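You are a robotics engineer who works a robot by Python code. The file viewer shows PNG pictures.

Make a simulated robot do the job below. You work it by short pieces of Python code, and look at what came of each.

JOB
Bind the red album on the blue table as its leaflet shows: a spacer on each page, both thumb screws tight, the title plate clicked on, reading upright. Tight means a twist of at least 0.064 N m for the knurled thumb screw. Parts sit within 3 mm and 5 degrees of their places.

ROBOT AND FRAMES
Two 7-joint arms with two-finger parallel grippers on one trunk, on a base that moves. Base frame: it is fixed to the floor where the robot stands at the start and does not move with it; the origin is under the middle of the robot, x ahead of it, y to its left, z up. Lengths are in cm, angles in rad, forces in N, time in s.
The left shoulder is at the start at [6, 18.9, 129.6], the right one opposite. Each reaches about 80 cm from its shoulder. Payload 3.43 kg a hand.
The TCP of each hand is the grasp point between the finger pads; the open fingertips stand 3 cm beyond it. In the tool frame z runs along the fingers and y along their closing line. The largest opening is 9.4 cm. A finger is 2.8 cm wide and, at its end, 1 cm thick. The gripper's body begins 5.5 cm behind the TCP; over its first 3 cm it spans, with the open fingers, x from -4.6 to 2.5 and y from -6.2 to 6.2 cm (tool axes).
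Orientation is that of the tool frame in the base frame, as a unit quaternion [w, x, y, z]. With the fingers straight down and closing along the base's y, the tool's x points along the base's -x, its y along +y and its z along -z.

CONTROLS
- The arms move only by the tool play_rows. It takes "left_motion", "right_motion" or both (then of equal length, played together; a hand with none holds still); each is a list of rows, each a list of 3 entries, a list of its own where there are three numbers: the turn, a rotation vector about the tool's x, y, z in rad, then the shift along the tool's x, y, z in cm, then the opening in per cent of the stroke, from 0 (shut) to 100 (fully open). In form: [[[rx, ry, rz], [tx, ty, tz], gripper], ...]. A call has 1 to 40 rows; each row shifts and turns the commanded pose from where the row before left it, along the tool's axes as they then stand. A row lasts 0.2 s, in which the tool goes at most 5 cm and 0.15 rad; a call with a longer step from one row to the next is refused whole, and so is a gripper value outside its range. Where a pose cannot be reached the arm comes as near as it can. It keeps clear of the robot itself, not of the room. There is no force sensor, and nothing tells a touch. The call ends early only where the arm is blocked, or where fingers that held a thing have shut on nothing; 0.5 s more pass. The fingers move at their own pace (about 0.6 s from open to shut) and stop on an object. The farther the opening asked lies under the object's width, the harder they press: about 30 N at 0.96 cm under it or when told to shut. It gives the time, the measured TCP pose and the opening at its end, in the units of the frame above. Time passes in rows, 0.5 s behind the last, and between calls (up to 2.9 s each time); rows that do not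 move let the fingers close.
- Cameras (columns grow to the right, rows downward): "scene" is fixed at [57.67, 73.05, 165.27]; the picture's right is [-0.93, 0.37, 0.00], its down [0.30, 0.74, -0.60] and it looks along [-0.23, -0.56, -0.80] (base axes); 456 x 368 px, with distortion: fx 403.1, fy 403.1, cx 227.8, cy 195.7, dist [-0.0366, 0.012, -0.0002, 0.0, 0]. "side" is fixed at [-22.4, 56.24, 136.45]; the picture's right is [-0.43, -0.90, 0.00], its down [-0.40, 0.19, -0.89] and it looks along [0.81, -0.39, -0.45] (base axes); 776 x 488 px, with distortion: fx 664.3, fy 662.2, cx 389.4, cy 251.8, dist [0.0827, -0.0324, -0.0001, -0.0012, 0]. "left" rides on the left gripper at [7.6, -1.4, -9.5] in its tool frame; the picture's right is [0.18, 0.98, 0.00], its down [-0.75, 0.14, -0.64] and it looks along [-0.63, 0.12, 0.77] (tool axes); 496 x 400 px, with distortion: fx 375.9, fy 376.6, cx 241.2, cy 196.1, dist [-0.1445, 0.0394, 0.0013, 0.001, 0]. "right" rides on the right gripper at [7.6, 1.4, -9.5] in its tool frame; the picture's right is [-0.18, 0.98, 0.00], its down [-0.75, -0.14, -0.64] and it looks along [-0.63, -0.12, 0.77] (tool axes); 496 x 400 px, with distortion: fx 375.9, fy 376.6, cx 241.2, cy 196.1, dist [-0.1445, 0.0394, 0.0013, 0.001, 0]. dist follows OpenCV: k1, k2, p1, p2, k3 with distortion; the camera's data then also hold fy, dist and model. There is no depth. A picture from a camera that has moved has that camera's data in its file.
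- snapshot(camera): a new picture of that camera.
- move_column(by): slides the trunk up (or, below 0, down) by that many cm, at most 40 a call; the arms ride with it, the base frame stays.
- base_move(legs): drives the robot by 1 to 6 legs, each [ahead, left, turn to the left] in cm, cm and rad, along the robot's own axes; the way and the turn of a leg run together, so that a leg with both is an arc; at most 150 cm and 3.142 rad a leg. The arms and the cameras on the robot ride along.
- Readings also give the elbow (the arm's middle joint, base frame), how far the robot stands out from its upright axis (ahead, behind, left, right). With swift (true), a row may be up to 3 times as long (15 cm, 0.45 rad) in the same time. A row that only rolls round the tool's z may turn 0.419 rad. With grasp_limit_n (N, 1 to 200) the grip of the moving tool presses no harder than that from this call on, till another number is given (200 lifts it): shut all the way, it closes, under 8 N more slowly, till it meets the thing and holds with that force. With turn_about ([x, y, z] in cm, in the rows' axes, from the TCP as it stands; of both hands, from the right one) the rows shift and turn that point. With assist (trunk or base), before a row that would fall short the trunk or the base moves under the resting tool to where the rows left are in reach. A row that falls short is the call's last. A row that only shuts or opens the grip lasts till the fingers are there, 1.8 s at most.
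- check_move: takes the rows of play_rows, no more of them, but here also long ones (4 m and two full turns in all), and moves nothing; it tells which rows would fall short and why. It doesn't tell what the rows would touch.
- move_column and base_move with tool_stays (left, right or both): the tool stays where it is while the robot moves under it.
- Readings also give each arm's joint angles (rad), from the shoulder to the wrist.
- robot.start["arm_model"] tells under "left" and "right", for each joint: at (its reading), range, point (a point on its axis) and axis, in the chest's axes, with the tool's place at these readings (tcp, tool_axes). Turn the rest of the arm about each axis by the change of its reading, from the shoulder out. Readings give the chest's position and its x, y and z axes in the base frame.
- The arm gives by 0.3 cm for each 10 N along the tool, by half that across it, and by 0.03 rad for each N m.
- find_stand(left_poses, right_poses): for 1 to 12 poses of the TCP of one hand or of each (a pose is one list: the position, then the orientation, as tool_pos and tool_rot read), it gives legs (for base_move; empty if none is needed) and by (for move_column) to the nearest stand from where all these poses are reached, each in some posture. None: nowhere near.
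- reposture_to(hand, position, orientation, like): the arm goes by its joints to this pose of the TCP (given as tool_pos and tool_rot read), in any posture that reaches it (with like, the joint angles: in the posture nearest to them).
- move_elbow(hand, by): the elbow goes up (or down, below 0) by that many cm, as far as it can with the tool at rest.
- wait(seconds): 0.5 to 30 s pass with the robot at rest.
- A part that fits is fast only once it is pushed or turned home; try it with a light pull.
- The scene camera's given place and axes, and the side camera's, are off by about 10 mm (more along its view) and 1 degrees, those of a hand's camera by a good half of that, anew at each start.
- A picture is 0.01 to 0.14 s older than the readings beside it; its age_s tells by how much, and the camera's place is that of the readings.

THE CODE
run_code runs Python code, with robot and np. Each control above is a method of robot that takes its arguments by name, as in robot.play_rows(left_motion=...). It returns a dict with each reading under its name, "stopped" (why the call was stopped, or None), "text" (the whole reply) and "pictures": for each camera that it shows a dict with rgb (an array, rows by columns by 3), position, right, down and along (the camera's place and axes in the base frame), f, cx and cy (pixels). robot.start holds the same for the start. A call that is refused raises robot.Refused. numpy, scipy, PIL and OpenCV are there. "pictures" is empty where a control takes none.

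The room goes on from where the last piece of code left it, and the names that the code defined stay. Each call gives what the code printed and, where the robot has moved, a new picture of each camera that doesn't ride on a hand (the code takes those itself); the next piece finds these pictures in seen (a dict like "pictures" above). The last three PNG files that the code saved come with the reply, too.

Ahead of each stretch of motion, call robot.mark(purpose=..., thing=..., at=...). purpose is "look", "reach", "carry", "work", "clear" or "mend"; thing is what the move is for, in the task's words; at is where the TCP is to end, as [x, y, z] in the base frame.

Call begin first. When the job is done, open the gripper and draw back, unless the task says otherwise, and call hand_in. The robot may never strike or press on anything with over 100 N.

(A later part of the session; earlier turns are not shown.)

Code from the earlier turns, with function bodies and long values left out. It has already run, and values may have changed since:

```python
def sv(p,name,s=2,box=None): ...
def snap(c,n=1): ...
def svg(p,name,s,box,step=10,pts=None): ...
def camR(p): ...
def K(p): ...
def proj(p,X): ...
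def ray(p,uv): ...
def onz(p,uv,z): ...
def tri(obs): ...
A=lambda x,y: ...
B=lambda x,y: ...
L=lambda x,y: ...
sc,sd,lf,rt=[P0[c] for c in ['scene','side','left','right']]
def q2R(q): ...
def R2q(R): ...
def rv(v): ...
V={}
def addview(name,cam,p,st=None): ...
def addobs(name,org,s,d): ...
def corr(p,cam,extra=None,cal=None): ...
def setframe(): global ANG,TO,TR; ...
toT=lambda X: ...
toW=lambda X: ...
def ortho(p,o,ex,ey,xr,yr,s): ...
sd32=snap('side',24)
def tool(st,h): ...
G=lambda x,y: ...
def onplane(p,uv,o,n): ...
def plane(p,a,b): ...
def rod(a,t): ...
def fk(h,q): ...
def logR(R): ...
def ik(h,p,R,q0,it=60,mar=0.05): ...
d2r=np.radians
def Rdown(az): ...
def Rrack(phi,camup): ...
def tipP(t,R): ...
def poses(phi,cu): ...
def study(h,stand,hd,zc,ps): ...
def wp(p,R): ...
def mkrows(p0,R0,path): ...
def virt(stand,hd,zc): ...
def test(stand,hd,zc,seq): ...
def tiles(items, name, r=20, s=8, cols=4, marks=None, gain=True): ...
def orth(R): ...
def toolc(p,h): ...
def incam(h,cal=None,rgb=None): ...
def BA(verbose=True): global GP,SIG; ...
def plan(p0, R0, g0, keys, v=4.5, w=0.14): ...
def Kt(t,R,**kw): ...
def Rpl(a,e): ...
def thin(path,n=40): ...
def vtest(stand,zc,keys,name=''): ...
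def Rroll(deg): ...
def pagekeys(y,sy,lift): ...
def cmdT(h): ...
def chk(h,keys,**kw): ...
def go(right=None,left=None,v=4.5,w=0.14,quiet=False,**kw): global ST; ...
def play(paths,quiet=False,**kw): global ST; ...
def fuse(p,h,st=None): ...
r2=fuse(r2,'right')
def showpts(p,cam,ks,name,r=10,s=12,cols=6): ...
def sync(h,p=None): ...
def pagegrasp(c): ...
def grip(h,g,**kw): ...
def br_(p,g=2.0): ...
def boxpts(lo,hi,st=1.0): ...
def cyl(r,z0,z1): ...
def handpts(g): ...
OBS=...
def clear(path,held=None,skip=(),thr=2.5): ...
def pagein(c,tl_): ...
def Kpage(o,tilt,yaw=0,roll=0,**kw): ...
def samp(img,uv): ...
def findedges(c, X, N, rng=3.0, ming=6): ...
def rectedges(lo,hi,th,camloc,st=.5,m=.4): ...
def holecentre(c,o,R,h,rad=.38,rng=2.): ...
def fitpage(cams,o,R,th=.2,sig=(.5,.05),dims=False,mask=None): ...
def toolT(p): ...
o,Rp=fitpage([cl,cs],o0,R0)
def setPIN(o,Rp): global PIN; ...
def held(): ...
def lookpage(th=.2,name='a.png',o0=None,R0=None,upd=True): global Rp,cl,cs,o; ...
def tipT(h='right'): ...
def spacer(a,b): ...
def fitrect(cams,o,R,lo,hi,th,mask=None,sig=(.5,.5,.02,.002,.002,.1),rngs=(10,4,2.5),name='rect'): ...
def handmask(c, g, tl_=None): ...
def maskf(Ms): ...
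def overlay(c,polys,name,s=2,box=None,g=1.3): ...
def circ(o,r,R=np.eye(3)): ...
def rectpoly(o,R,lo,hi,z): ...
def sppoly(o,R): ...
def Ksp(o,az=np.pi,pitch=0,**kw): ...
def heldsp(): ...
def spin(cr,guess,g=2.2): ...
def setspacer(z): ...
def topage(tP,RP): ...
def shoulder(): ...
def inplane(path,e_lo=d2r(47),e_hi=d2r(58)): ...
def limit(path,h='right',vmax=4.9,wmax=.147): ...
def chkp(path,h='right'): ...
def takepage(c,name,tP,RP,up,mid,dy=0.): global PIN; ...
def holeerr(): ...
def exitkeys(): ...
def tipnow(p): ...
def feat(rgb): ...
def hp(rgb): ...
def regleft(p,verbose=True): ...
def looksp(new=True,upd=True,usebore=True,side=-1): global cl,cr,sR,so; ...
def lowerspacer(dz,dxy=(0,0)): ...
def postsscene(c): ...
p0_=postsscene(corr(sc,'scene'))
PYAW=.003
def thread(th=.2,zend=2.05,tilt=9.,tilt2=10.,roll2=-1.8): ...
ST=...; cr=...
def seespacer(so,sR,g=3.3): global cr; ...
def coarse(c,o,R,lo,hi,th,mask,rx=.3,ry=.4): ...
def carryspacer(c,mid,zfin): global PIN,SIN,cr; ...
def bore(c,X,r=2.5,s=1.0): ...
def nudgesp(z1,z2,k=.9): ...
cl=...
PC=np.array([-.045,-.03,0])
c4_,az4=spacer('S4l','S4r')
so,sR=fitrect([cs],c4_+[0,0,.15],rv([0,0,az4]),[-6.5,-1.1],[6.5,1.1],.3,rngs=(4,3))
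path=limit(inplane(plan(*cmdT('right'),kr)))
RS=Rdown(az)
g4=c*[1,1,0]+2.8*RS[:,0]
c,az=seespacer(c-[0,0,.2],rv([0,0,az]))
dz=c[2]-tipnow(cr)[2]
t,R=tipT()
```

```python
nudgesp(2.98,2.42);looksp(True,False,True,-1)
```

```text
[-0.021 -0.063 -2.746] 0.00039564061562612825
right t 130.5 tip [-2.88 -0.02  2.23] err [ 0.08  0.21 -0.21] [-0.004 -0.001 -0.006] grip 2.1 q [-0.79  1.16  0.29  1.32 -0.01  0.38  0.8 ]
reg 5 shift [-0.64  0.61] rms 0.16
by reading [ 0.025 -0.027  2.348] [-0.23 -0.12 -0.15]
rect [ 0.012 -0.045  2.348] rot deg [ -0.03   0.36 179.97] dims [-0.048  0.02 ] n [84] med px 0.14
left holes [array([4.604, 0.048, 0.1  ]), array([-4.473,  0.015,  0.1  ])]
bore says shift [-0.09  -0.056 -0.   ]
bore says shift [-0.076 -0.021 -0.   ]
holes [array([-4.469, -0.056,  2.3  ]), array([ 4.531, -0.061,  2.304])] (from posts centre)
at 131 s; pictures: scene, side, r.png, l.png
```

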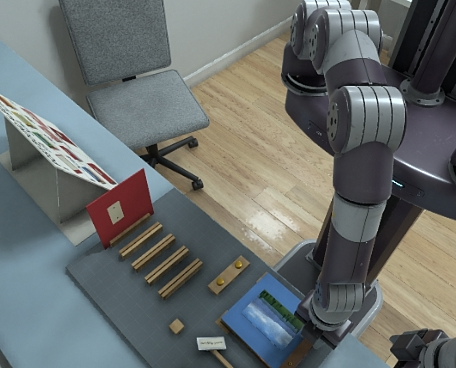

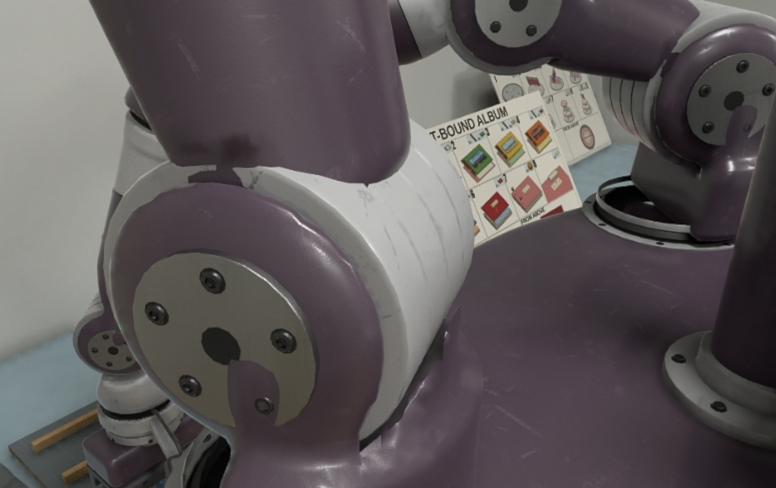

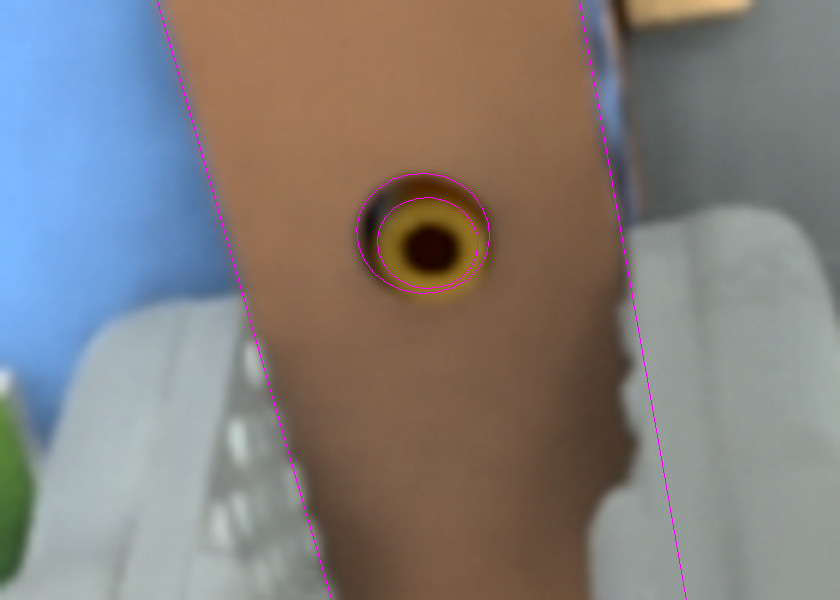

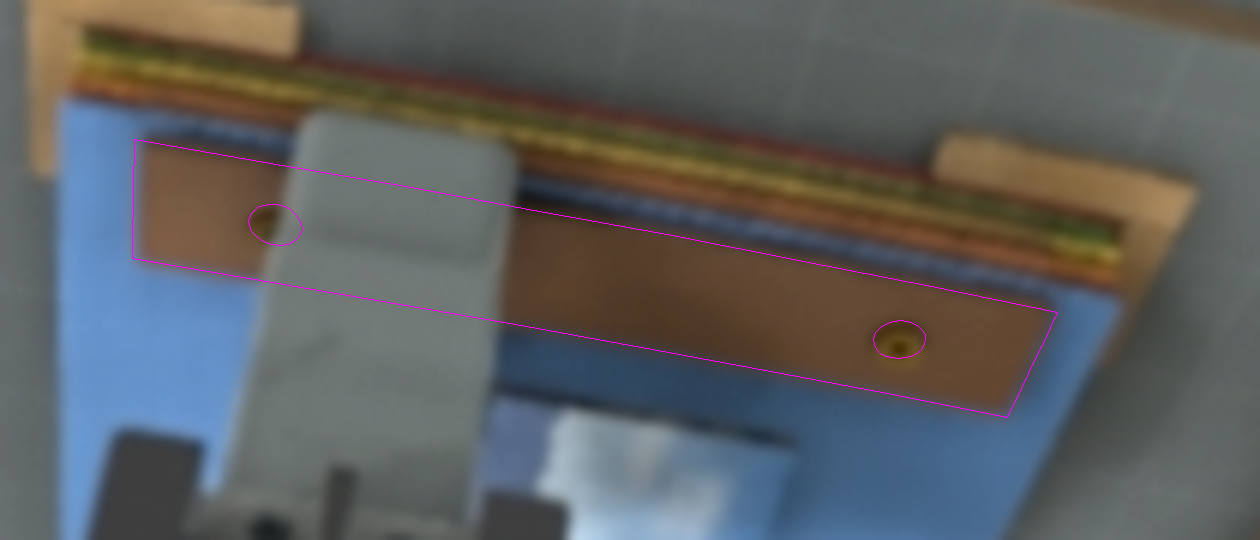

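```python
robot.mark(purpose='clear',thing='spacer',at=[float(x) for x in toW(cmdT('right')[0]+[0,0,5])])
grip('right',3.1)
tR,RR,upR=pagegrasp('R');tR=tR+[1.1,0,-1.3];sync('right',fuse(snap('right',1),'right'));t,R=tipT()
kr=[Kt(t+[0,0,2.5],R,v=2.5,b=1.5),Kt([-4,-16,18],Rpl(.35,d2r(90)),b=3),Kt([-4,-30,21],Rpl(0,d2r(60)),g=3.0,b=3),Kt(tR+[-5.4,0.5,5.4],RR,v=3.5),Kt(tR+[-4.5,0,4.5],RR,v=1)]
path=limit(inplane(plan(*cmdT('right'),kr,w=.12,v=4.2),d2r(50),d2r(64)));clear(path+plan(*path[-1],[Kt(tR,RR)]),None)
fut=plan(*path[-1],[Kt(tR,RR),Kt(tR+[0,0,5],RR),Kt([-1,-32,18],Rroll(45)),Kt([-3.3,-13.3,4.7],Rroll(82))])
print(toT(onz(corr(rt,'right'),[(280+182/6,1040/6),(280+482/6,1498/6)],TO[2]-1)))
if chkp(path+fut):
    robot.mark(purpose='reach',thing='red front cover',at=[float(x) for x in toW(Kt(tR,RR)['p'])])
    play({'right':path})
    r17=fuse(snap('right',6),'right');print(tipnow(r17));showpts(r17,'right',['Rtn','Rtf'],'a.png',r=14);sv(r17,'r.png')
    cl=regleft(fuse(snap('left',8),'left'));cs=corr(snap('scene',12),'scene');print(postsscene(cs)-p0_)
    tiles([(c,proj(c,toW(PC+rv([0,0,PYAW])@[s*4.5,0,2.64]))[0],'p') for c in(cl,cs) for s in(-1,1)],'b.png',r=12,s=14)
    print(fitrect([cl,cs],PC+[0,0,2.25],np.eye(3),[-6.5,-1.1],[6.5,1.1],.3,sig=(.2,.2,.2,.005,.02,.02),rngs=(2,1.5))[0])
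```

```text
right t 131.1 tip [-2.87 -0.02  2.24] err [ 0.08  0.22 -0.2 ] [-0.006 -0.001 -0.006] grip 3.1 q [-0.79  1.16  0.28  1.32 -0.01  0.38  0.8 ]
R [ -0.534 -48.938  17.604] [ 14.657 -48.937  17.609] -0.21083427991879514
near: {('hand', 'postN'): (1.21, 0), ('hand', 'pageR'): (0.86, 22), ('hand', 'leaflet'): (1.24, 22)}
[[  0.138 -55.41   -1.   ]
 [ 19.487 -55.541  -1.   ]]
35 rows: every row is in reach
right t 135.6 tip [ -0.59 -49.12  18.69] err [ 0.14 -0.21 -0.21] [ 0.001 -0.     0.007] grip 3.1 q [ 0.81  0.43  0.71  2.04 -0.8  -0.82 -0.04]
[ -0.559 -49.111  18.726]
reg 8 shift [-0.13 -0.29] rms 0.1
[[-0.013 -0.047  0.   ]
 [-0.042 -0.049  0.   ]]
rect [-0.013  0.012  2.15 ] rot deg [-0.04  0.34 -0.42] dims [-0.031  0.08 ] n [116, 96] med px 0.07
[-0.013  0.012  2.15 ]
at 136 s; pictures: scene, side, a.png, r.png, b.png
```

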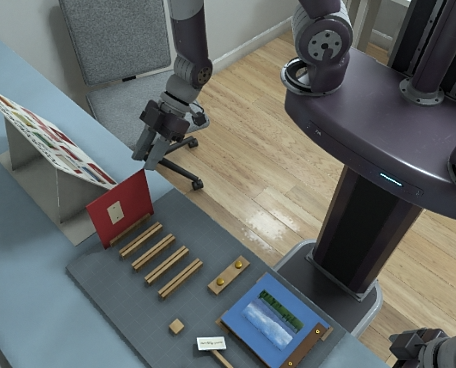

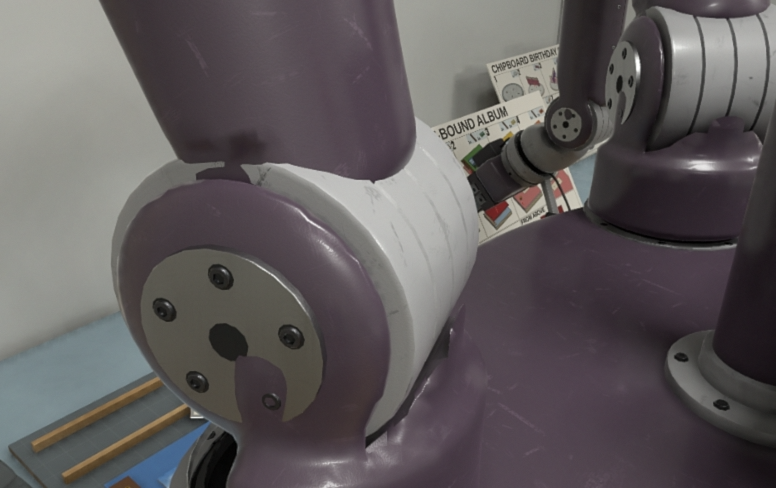

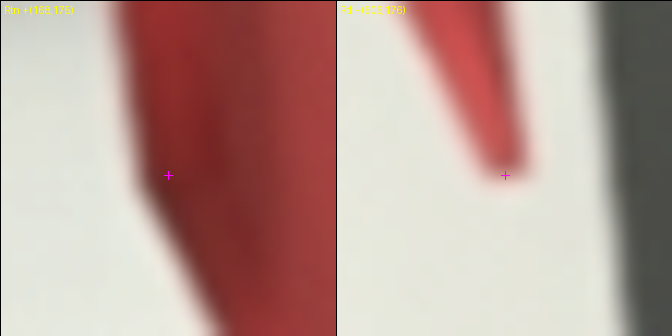

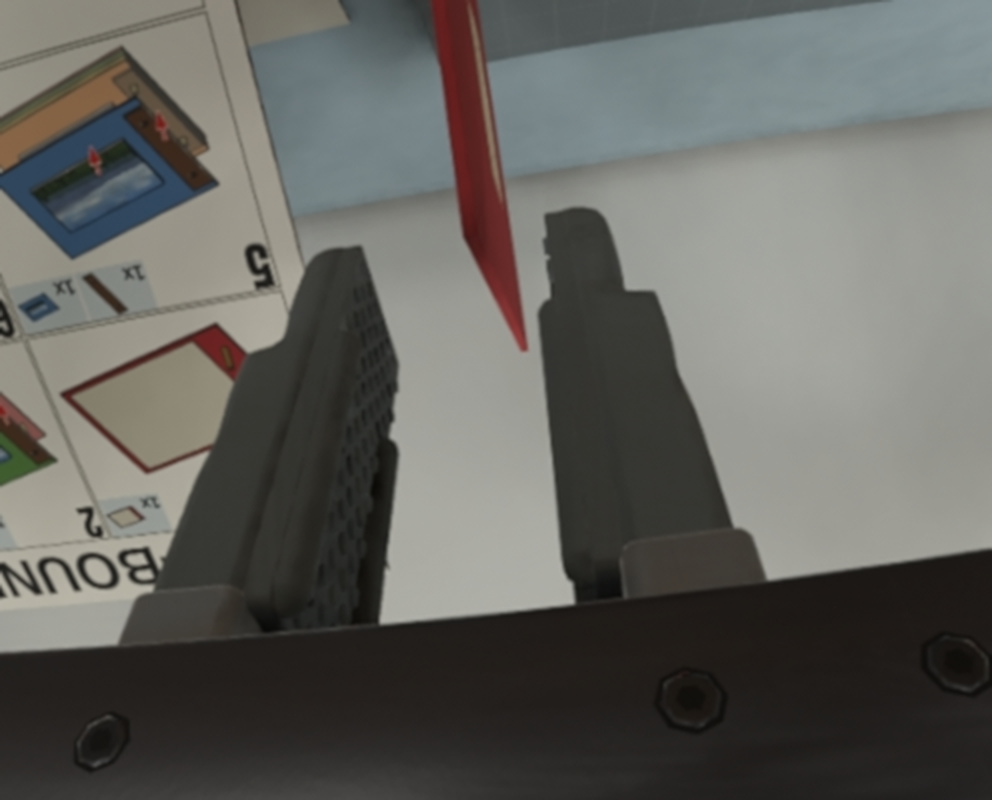

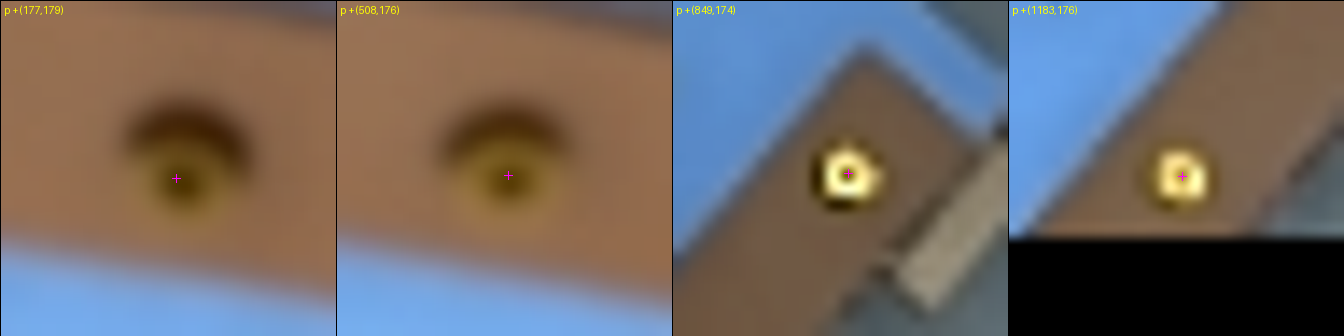

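```python
PC=np.array([-.025,-.055,0]);PYAW=.002
go(right=[Kt(tR+[-.1,.12,.12],RR,v=2.5)]);grip('right',0)
rr=fuse(snap('right',2),'right');sv(rr,'r.png');print(tipnow(rr))
PIN=pagein('R',toolT(rr));PIN=(PIN[0]+PIN[1]@[0,0,-.2],PIN[1]@rv(d2r([-.6,0,0])));OBS.pop('pageR',None);OBS['stack']=([-7.8,-16.7,0],[7.6,1.2,2.12]);OBS['photo']=([-4.1,-14.4,0],[3.9,-2.8,2.42])
t,R=tipT()
kr=[Kt(t+3.2*upR,R,v=2,b=1),Kt([3,-48,20.5],Rroll(6),v=3),Kt([-1,-32,18.5],Rroll(45),v=4,w=.12,b=3),Kpage(PC+[0,-.5,7.5],9.,v=4,w=.12),Kpage(PC+[0,0,4.8],8.5,PYAW,v=2),Kpage(PC+[0,0,3.8],8.5,PYAW,v=.6)]
path=plan(*cmdT('right'),kr);clear(path,held(),skip=['railR','table'])
if ST['right_grip_width']>.45 and abs(tipnow(rr)[1]+48.92)<.25 and chkp(path):
    robot.mark(purpose='carry',thing='red front cover',at=[float(x) for x in toW(Kpage(PC+[0,0,2.7],8.5)['p'])])
    play({'right':path});lookpage(th=.3);sv(cl,'l.png')
```

```text
right t 137.4 tip [  3.78 -48.97  14.19] err [ 0.11 -0.18 -0.33] [ 0.002 -0.     0.005] grip 3.1 q [ 0.7   0.61  0.73  1.85 -0.69 -0.82 -0.03]
right t 138.0 tip [  3.8  -48.95  14.19] err [ 0.13 -0.16 -0.33] [ 0.001 -0.     0.007] grip 0.67 q [ 0.69  0.61  0.73  1.85 -0.68 -0.82 -0.03]
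[  3.764 -48.899  14.241]
near: {('hand', 'leaflet'): (1.35, 1), ('held', 'board'): (0.43, 0), ('hand', 'screwN'): (2.05, 18), ('hand', 'screwblock'): (1.01, 18), ('held', 'postN'): (1.01, 18), ('held', 'postF'): (1.01, 18), ('held', 'stack'): (1.42, 18), ('hand', 'board'): (1.73, 18), ('held', 'photo'): (1.71, 18), ('hand', 'stack'): (1.87, 18), ('hand', 'photo'): (1.89, 18)}
19 rows: every row is in reach
right t 142.1 tip [ -3.21 -12.8    5.58] err [ 0.09  0.25 -0.21] [ 0.002 -0.003 -0.002] grip 0.67 q [-0.13  1.53  0.72  1.46 -0.71 -1.93  1.1 ]
reg 6 shift [-0.36  0.4 ] rms 0.09
page o [0.094 0.064 3.915] rot deg [-7.76  0.27 -0.03] dims [-0.019 -0.014] n [106, 88] med px 0.09
holes [array([-4.406,  0.068,  3.935]), array([4.594, 0.06 , 3.894])]
at 142 s; pictures: scene, side, r.png, a.png, l.png
```

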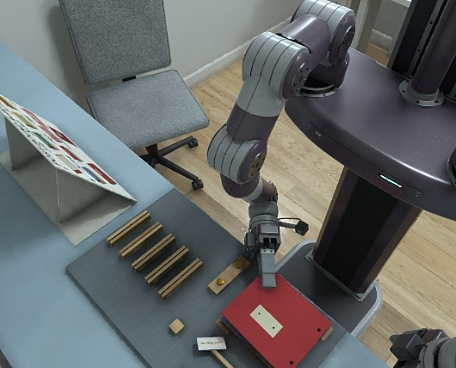

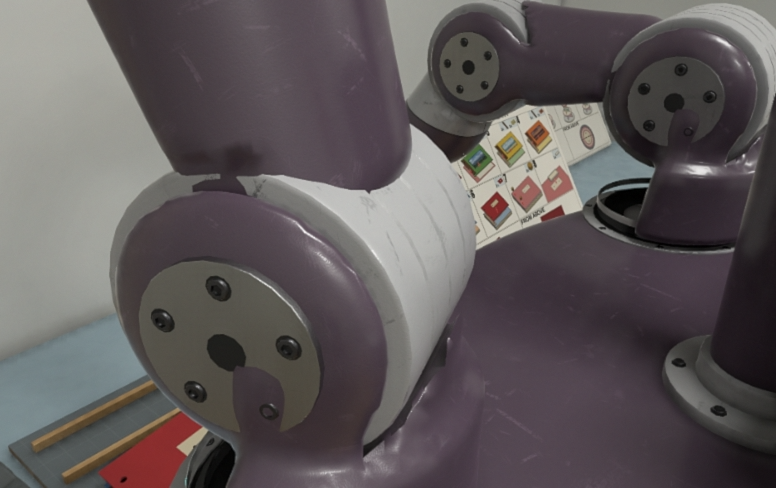

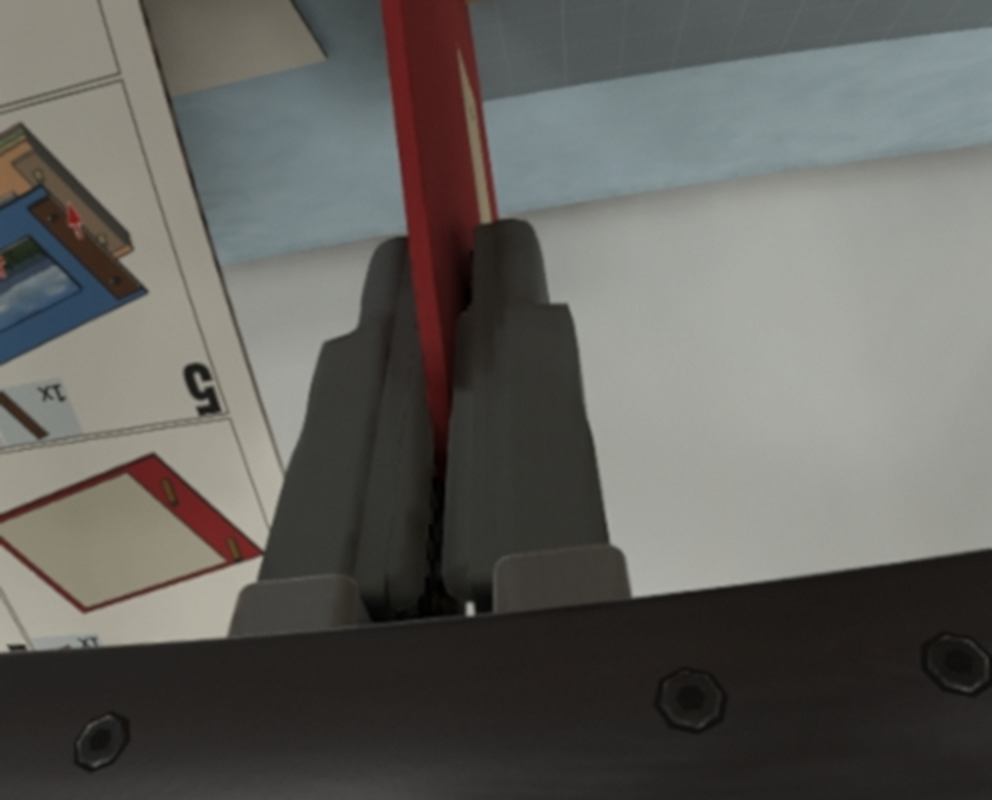

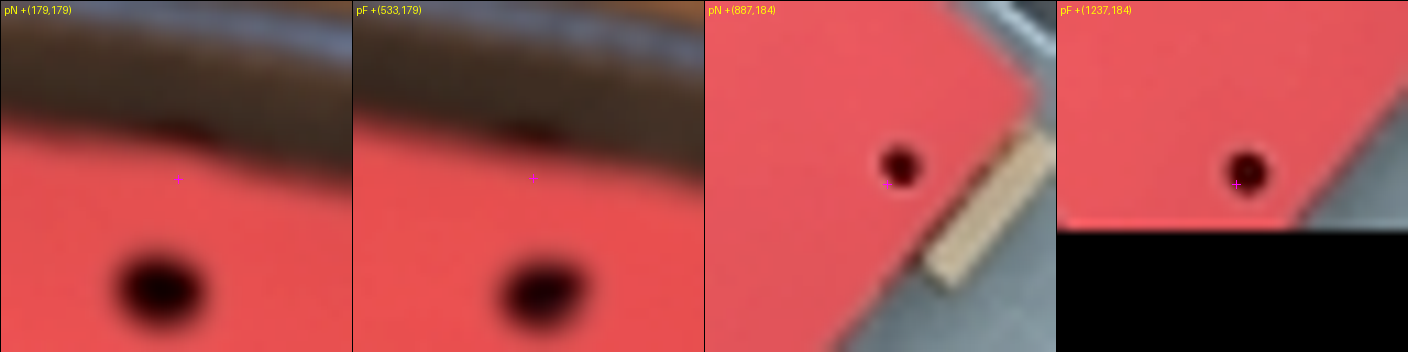

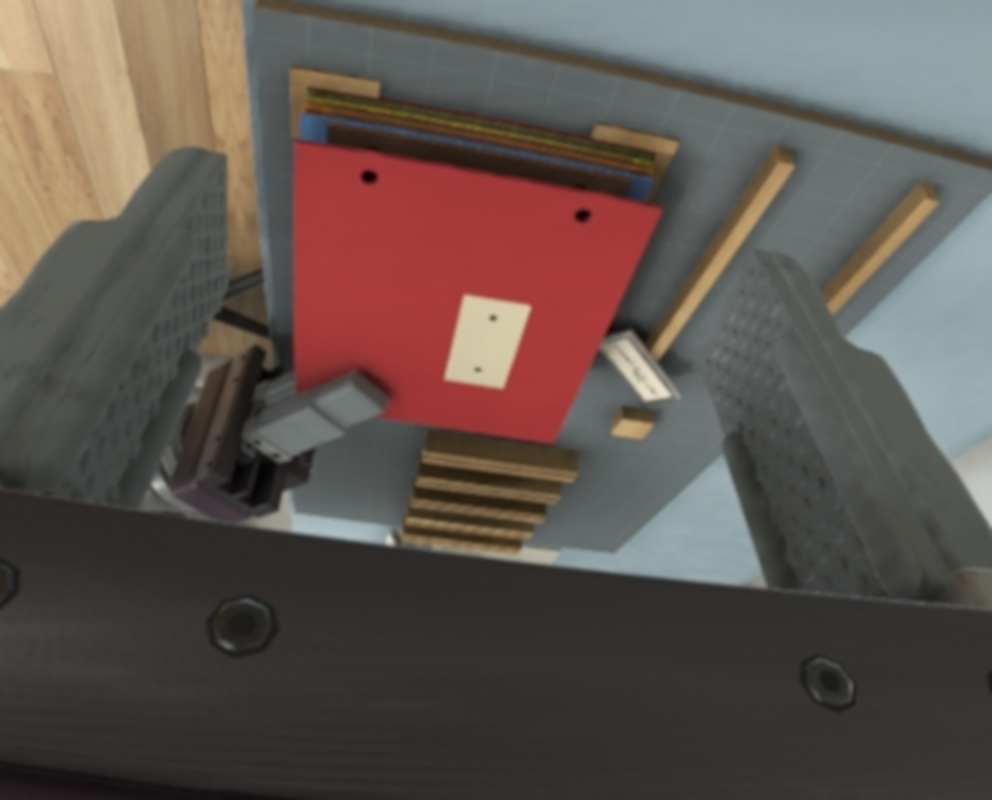

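```python
sync('right',fuse(snap('right',1),'right'));lookpage(th=.3)
for sx in(-1,1): print([holecentre(c,o,Rp,[sx*4.5,0,.1])[:2] for c in(cl,cs)])
for tl_ in(7.8,8.5,9.2): clear(plan(*cmdT('right'),[Kpage(PC+[0,0,2.7],tl_,PYAW)])[-1:],None,thr=1.5)
chk('right',[Kpage(PC+[0,0,2.7],8.5,PYAW)])
go(right=[Kpage(PC+[0.02,0.02,3.08],8.5,PYAW,v=.5,w=.02)]);lookpage(th=.3);print('err',holeerr())
```

```text
reg 5 shift [-0.33  0.39] rms 0.08
page o [0.093 0.064 3.91 ] rot deg [-7.8   0.27 -0.03] dims [-0.016 -0.014] n [106, 88] med px 0.1
holes [array([-4.407,  0.068,  3.931]), array([4.593, 0.06 , 3.889])]
[(array([-4.522,  0.084,  0.1  ]), np.float64(0.29576076526897527)), (array([-4.446, -0.004,  0.1  ]), np.float64(0.3309998846342105))]
[(array([4.435, 0.031, 0.1  ]), np.float64(0.29816758958407497)), (array([4.52 , 0.022, 0.1  ]), np.float64(0.3468609006442164))]
near: {('hand', 'board'): (0.36, 0), ('hand', 'screwblock'): (0.38, 0), ('hand', 'stack'): (0.49, 0), ('hand', 'photo'): (0.54, 0), ('hand', 'screwN'): (0.85, 0), ('hand', 'table'): (1.14, 0)}
near: {('hand', 'board'): (0.59, 0), ('hand', 'screwblock'): (0.38, 0), ('hand', 'stack'): (0.67, 0), ('hand', 'photo'): (0.68, 0), ('hand', 'screwN'): (1.12, 0), ('hand', 'table'): (1.36, 0)}
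near: {('hand', 'board'): (0.8, 0), ('hand', 'screwblock'): (0.4, 0), ('hand', 'stack'): (0.84, 0), ('hand', 'photo'): (0.83, 0), ('hand', 'screwN'): (1.38, 0)}
2 rows: every row is in reach
right t 143.1 tip [ -3.36 -13.11   4.94] err [-0.12 -0.18 -0.04] [ 0.007 -0.002  0.008] grip 0.68 q [-0.1   1.55  0.72  1.44 -0.74 -1.91  1.09]
reg 5 shift [-0.46  0.33] rms 0.07
page o [-0.125 -0.134  3.177] rot deg [-8.24 -0.01  0.54] dims [-0.024 -0.017] n [106, 85] med px 0.1
holes [array([-4.625, -0.176,  3.179]), array([ 4.375, -0.092,  3.175])]
err 0.14995354432187735
at 143 s; pictures: scene, side, a.png
```

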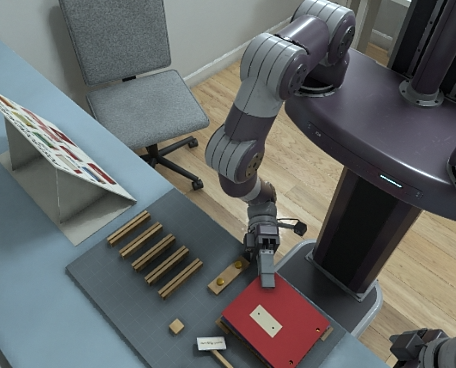

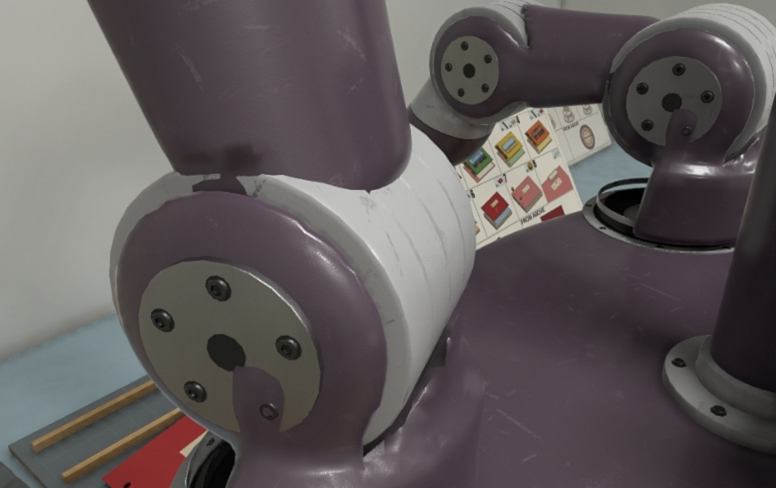

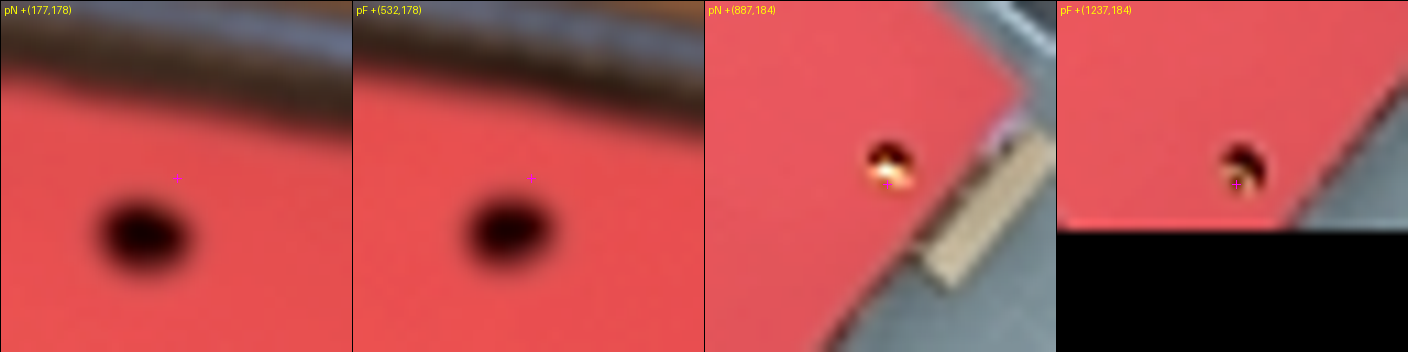

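```python
def stepcover(z,k=.75,tilt=8.4):
    yaw=logR(Rp)[2];tg=o+k*(PC-o);tg[2]=z
    go(right=[Kpage(tg,tilt,yaw+k*(PYAW-yaw),v=.25,w=.01)]);lookpage(th=.3);print('err',holeerr())
stepcover(2.94)
```

```text
right t 144.0 tip [ -3.34 -13.06   4.71] err [-0.12 -0.2  -0.06] [0.005 0.003 0.003] grip 0.68 q [-0.12  1.55  0.72  1.44 -0.72 -1.92  1.1 ]
reg 5 shift [-0.48  0.39] rms 0.1
page o [ 0.034 -0.074  2.99 ] rot deg [-8.25 -0.03  0.07] dims [-0.023 -0.016] n [105, 85] med px 0.09
holes [array([-4.466, -0.079,  2.988]), array([ 4.534, -0.068,  2.992])]
err 0.06326591591215132
at 144 s; pictures: scene, side, a.png
```

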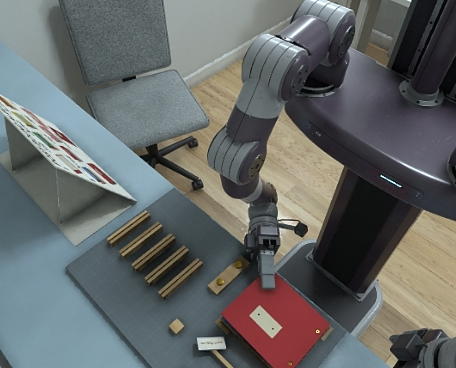

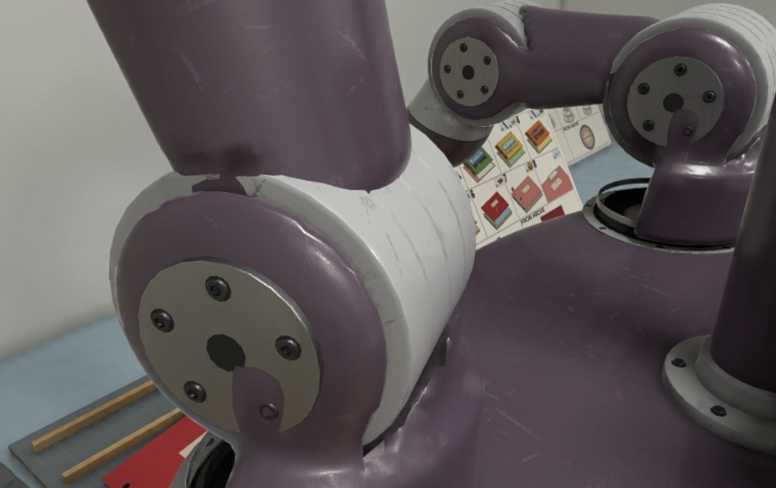

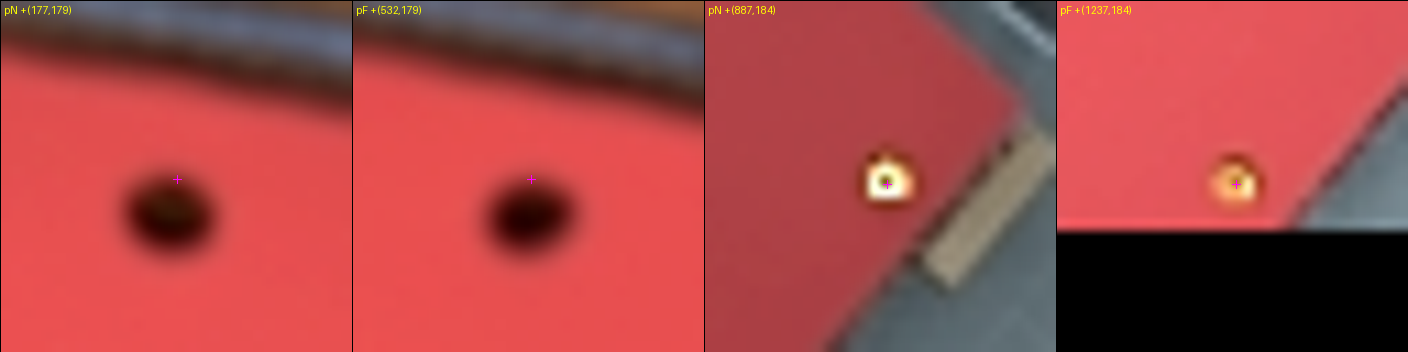

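```python
stepcover(2.6,k=.5,tilt=8.5)
```

```text
right t 144.9 tip [ -3.32 -12.95   4.52] err [-0.07 -0.12  0.07] [0.006 0.    0.004] grip 0.68 q [-0.12  1.56  0.71  1.43 -0.71 -1.92  1.1 ]
reg 6 shift [-0.41  0.39] rms 0.11
page o [ 0.001 -0.029  2.831] rot deg [-7.97 -0.12  0.04] dims [-0.031 -0.028] n [106, 87] med px 0.12
holes [array([-4.499, -0.033,  2.822]), array([ 4.501, -0.025,  2.841])]
err 0.04049170349962863
at 145 s; pictures: scene, side, a.png
```

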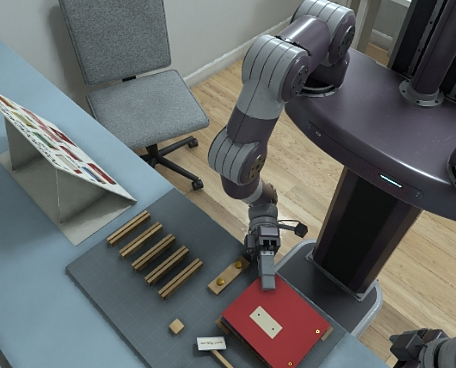

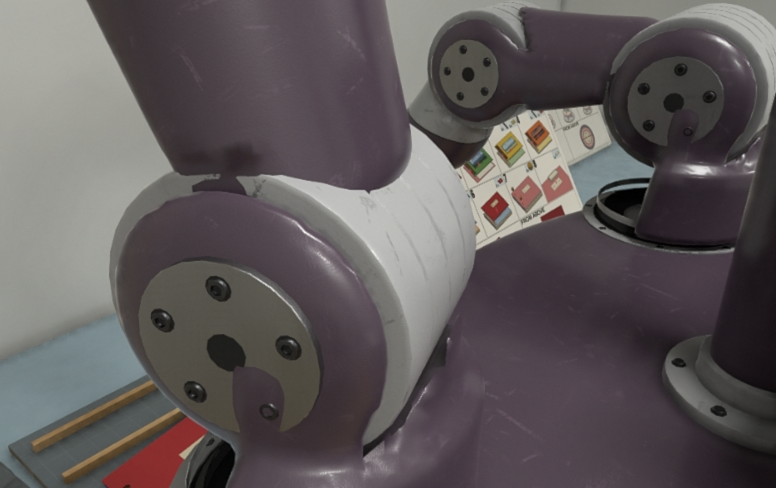

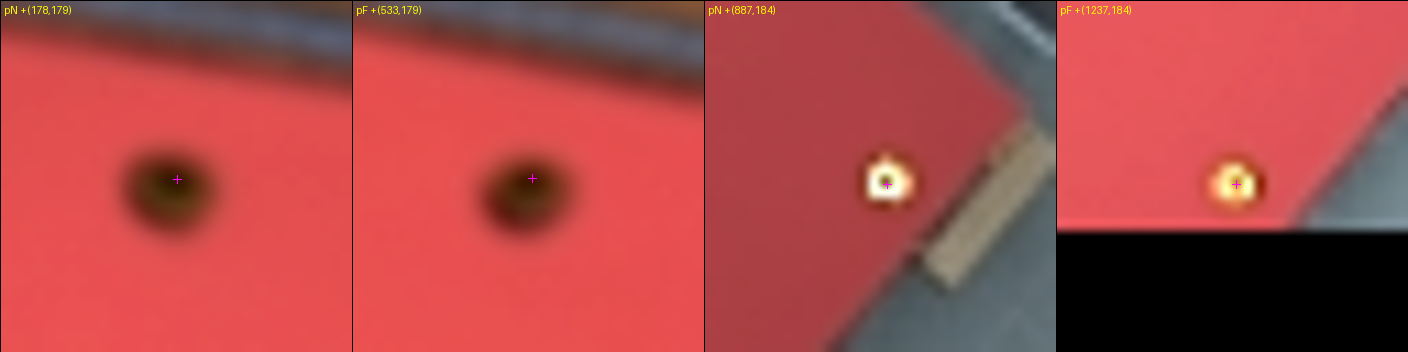

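```python
stepcover(2.66,k=.5,tilt=8.2);sv(snap('right',3),'r.png')
```

```text
right t 145.4 tip [ -3.3  -12.96   4.46] err [-0.05 -0.12  0.15] [0.002 0.002 0.004] grip 0.69 q [-0.12  1.56  0.71  1.43 -0.71 -1.91  1.09]
reg 5 shift [-0.37  0.38] rms 0.06
page o [-0.009 -0.042  2.795] rot deg [-7.98 -0.19  0.17] dims [-0.023 -0.028] n [106, 85] med px 0.09
holes [array([-4.509, -0.056,  2.781]), array([ 4.491, -0.027,  2.809])]
err 0.024477736330994176
at 145 s; pictures: scene, side, a.png, r.png
```

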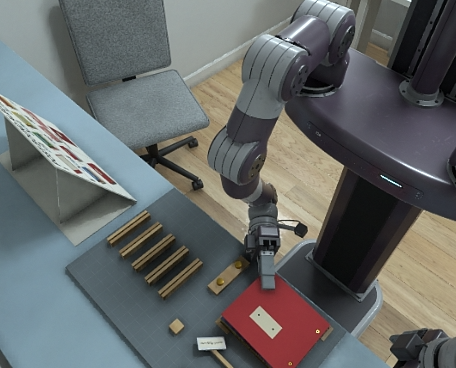

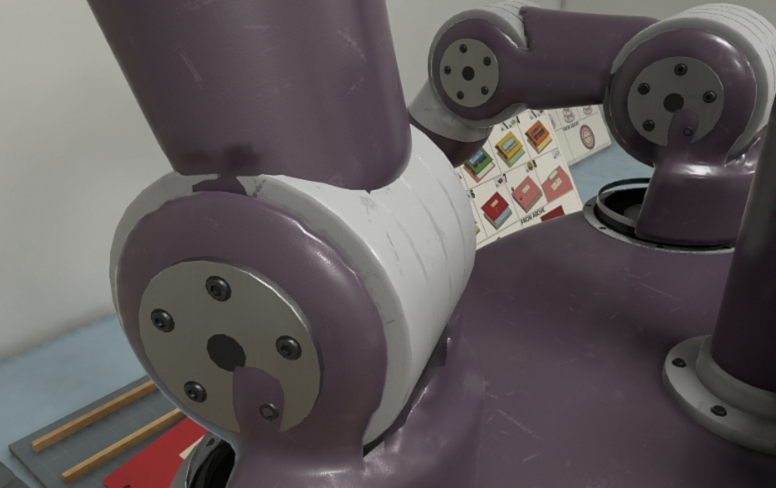

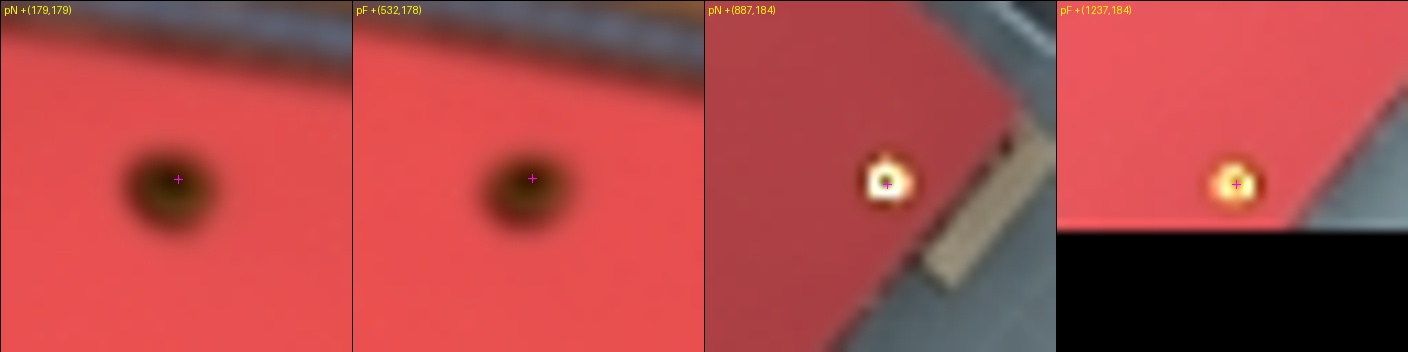

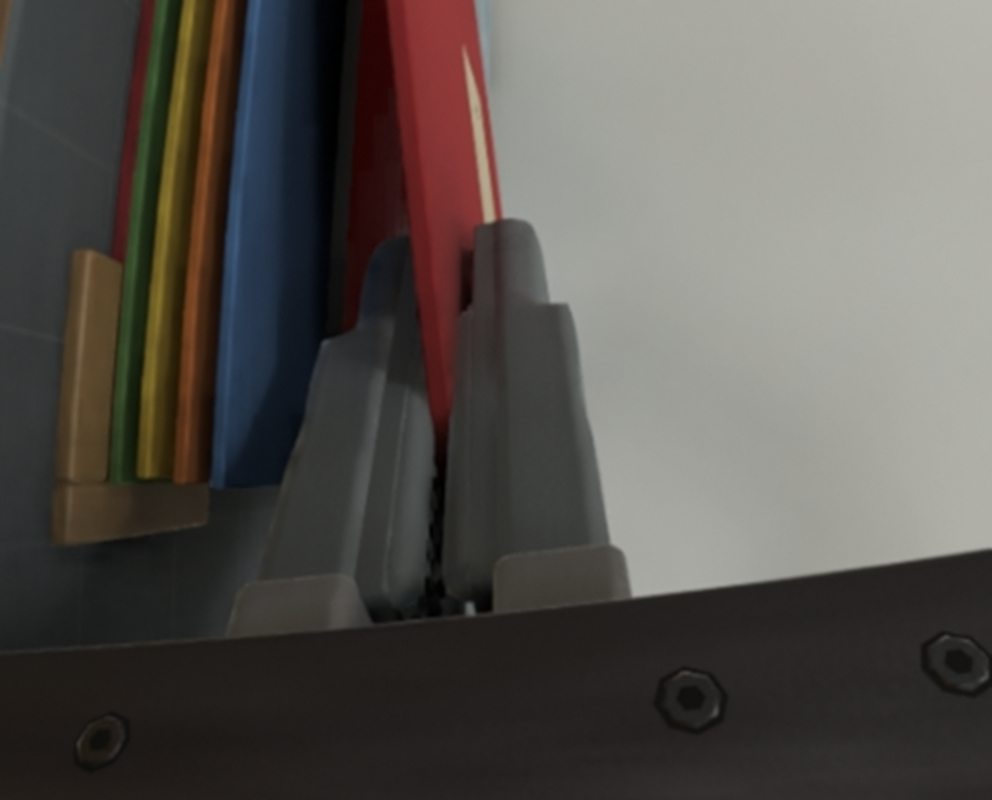

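```python
robot.mark(purpose='clear',thing='red front cover',at=[float(x) for x in toW(cmdT('right')[0]+[0,-5,0])])
grip('right',1.35);lookpage(th=.3,upd=False,o0=[0,0,2.75],R0=rv(d2r([-6.8,0,0])));sv(snap('right',3),'r.png')
# screws
for nm,u1,u2 in(('N',(185+429/8-.5,200+517/8-.5),L(312,157)),('F',(185+283/8-.5,200+652/8-.5),L(342,248))):
    print(nm,toT(tri([(corr(sc,'scene'),np.array(u1)),(corr(r2,'right',V['r2']['ex']),np.array(u2))])[0]))
cd=corr(sd32,'side');SCR={'N':np.array([-4.55,-22.72,0]),'F':np.array([1.5,-22.72,0])}
overlay(cd,[circ(SCR[k]+[0,0,z],.8) for k in SCR for z in(1.25,2.15)],'a.png',14,(295,385,365,435),g=2)
sync('right');t,R=tipT()
for dx in(0,-.4,-.8): clear(plan(*cmdT('right'),[Kt(t+[dx,-4.8,0.1],R,v=1.,b=.5),Kt(t+[-1.5,-6.3,5],R)]),None,thr=1.5)
```

```text
right t 146.2 tip [ -3.34 -13.13   4.41] err [-0.09 -0.29  0.1 ] [0.002 0.002 0.004] grip 1.34 q [-0.12  1.56  0.71  1.43 -0.71 -1.91  1.09]
reg 6 shift [-0.42  0.35] rms 0.08
page o [ 0.006 -0.03   2.752] rot deg [-6.34  0.49 -0.05] dims [-0.023 -0.022] n [106, 90] med px 0.09
holes [array([-4.494, -0.024,  2.79 ]), array([ 4.506, -0.035,  2.713])]
N [ -4.58  -22.653   1.813]
F [  1.408 -22.673   1.79 ]
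near: {('hand', 'board'): (0.51, 0), ('hand', 'table'): (1.27, 0), ('hand', 'screwblock'): (0.52, 3), ('hand', 'screwN'): (0.46, 5), ('hand', 'stack'): (0.1, 0), ('hand', 'photo'): (0.14, 0)}
near: {('hand', 'board'): (0.51, 0), ('hand', 'table'): (1.27, 0), ('hand', 'screwblock'): (0.52, 0), ('hand', 'screwN'): (0.44, 5), ('hand', 'stack'): (0.1, 0), ('hand', 'photo'): (0.14, 0)}
near: {('hand', 'board'): (0.51, 0), ('hand', 'table'): (1.27, 0), ('hand', 'screwblock'): (0.53, 0), ('hand', 'screwN'): (0.46, 5), ('hand', 'stack'): (0.1, 0), ('hand', 'photo'): (0.14, 0)}
at 146 s; pictures: scene, side, r.png, a.png
```

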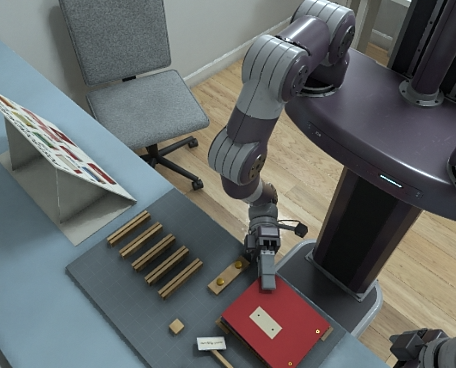

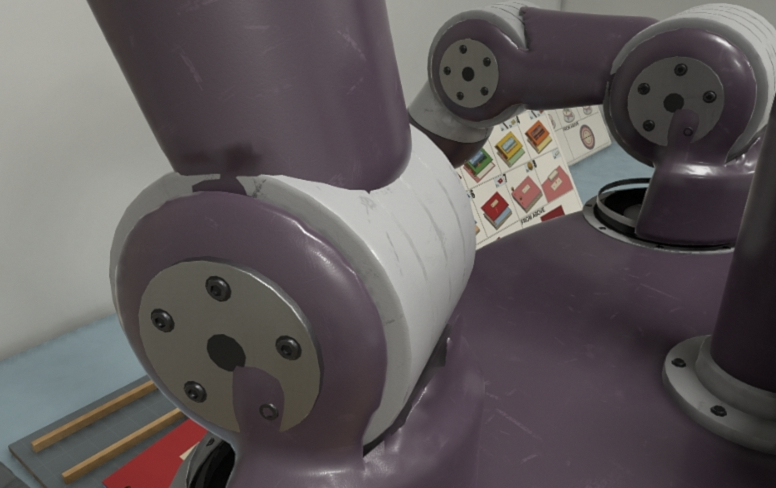

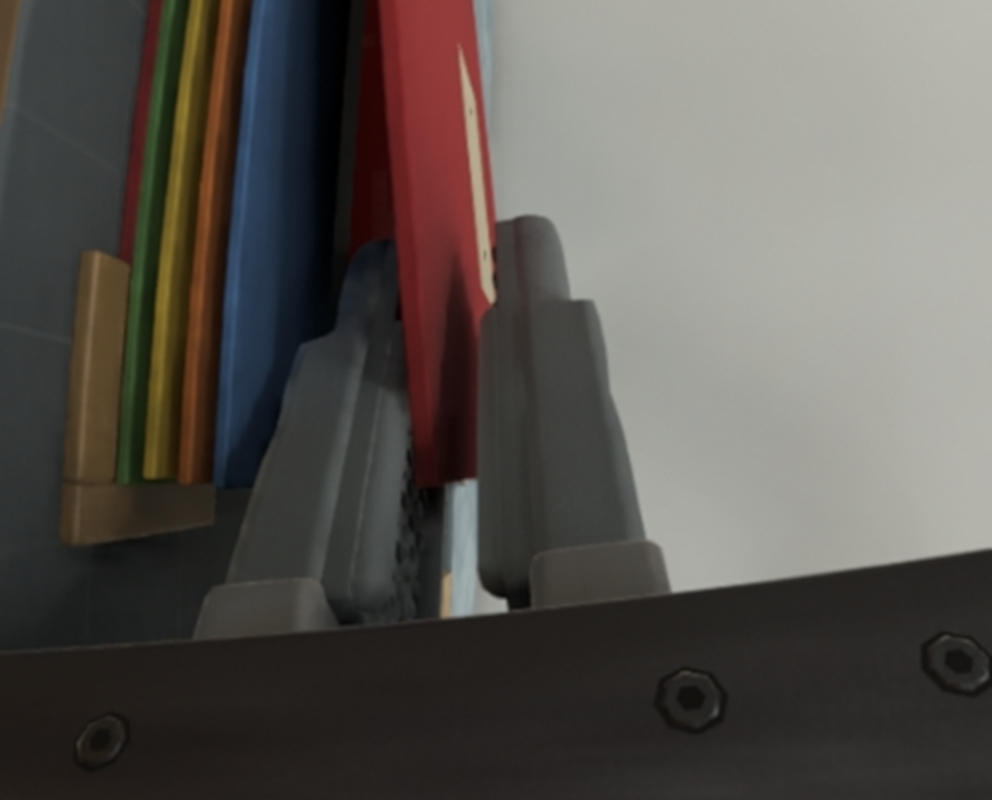

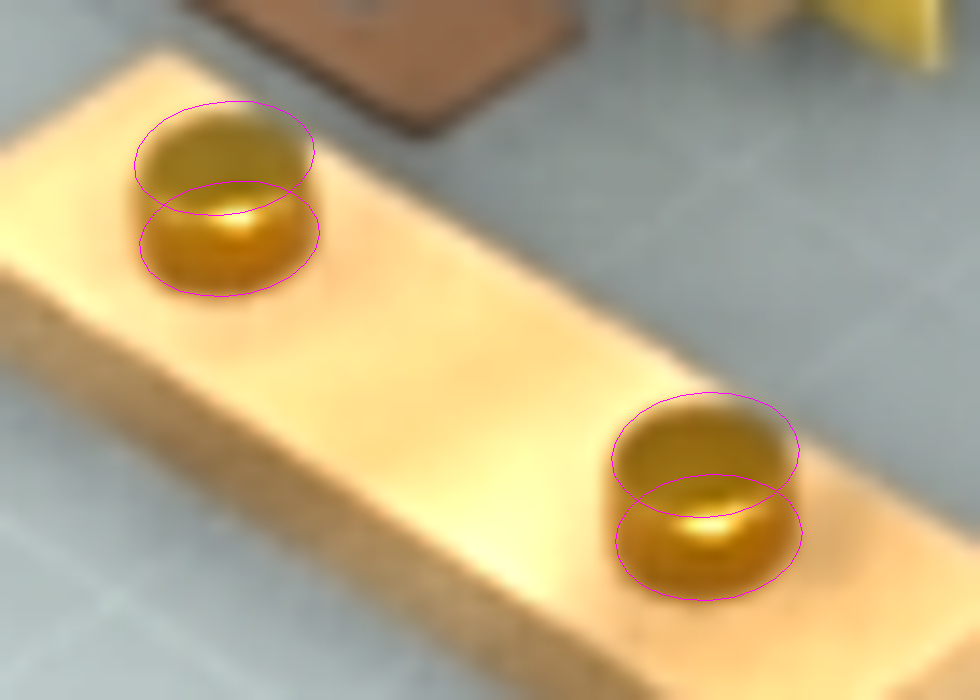

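```python
SCR={'N':np.array([-4.55,-22.67,0]),'F':np.array([1.45,-22.67,0])}
R2=R@rv([0,0,d2r(-3)]);RW=Rdown(d2r(270))
kr=[Kt(t+[0,-.6,0.08],R2,v=.7,b=.5),Kt(t+[-.2,-4.9,0.2],R2,v=.9,b=.5),Kt(t+[-1.5,-6.5,5],R2,v=3,b=2),Kt([-4,-22,10],Rpl(.25,d2r(62))@rv([0,0,-.1]),g=3.0,w=.14,b=3),Kt(SCR['N']+[0,0,5.6],RW,w=.14,b=1),Kt(SCR['N']+[0,0,4.4],RW,v=.8)]
path=limit(inplane(plan(*cmdT('right'),kr)));clear(path,None,thr=1.5)
sync('left');tl0,Rl0=tipT('left');pl_=plan(*cmdT('left'),[Kt(tl0+[0,4.5,3.5],Rl0,v=1.)])
if chkp(path) and chkp(pl_,'left'):
    play({'right':path[:8]})
    lookpage(th=.3,upd=False,o0=[0,0,2.6],R0=np.eye(3));sv(cl,'l.png');COV=(o.copy(),Rp.copy());REF2=cl
```

```text
near: {('hand', 'board'): (0.52, 0), ('hand', 'table'): (1.26, 1), ('hand', 'screwblock'): (0.36, 1), ('hand', 'screwN'): (0.51, 5), ('hand', 'stack'): (0.1, 0), ('hand', 'photo'): (0.15, 0)}
33 rows: every row is in reach
8 rows: every row is in reach
right t 148.4 tip [ -4.7  -19.28   8.57] err [-0.1   0.08  0.01] [ 0.001  0.004 -0.003] grip 1.34 q [ 0.34  1.38  0.8   1.58 -1.13 -1.72  0.83]
reg 8 shift [-0.24  0.05] rms 0.09
page o [-0.065 -0.05   2.678] rot deg [ 0.69  0.3  -0.88] dims [-0.034 -0.01 ] n [106, 93] med px 0.11
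holes [array([-4.565,  0.019,  2.703]), array([ 4.434, -0.118,  2.654])]
at 148 s; pictures: scene, side, a.png, l.png
```

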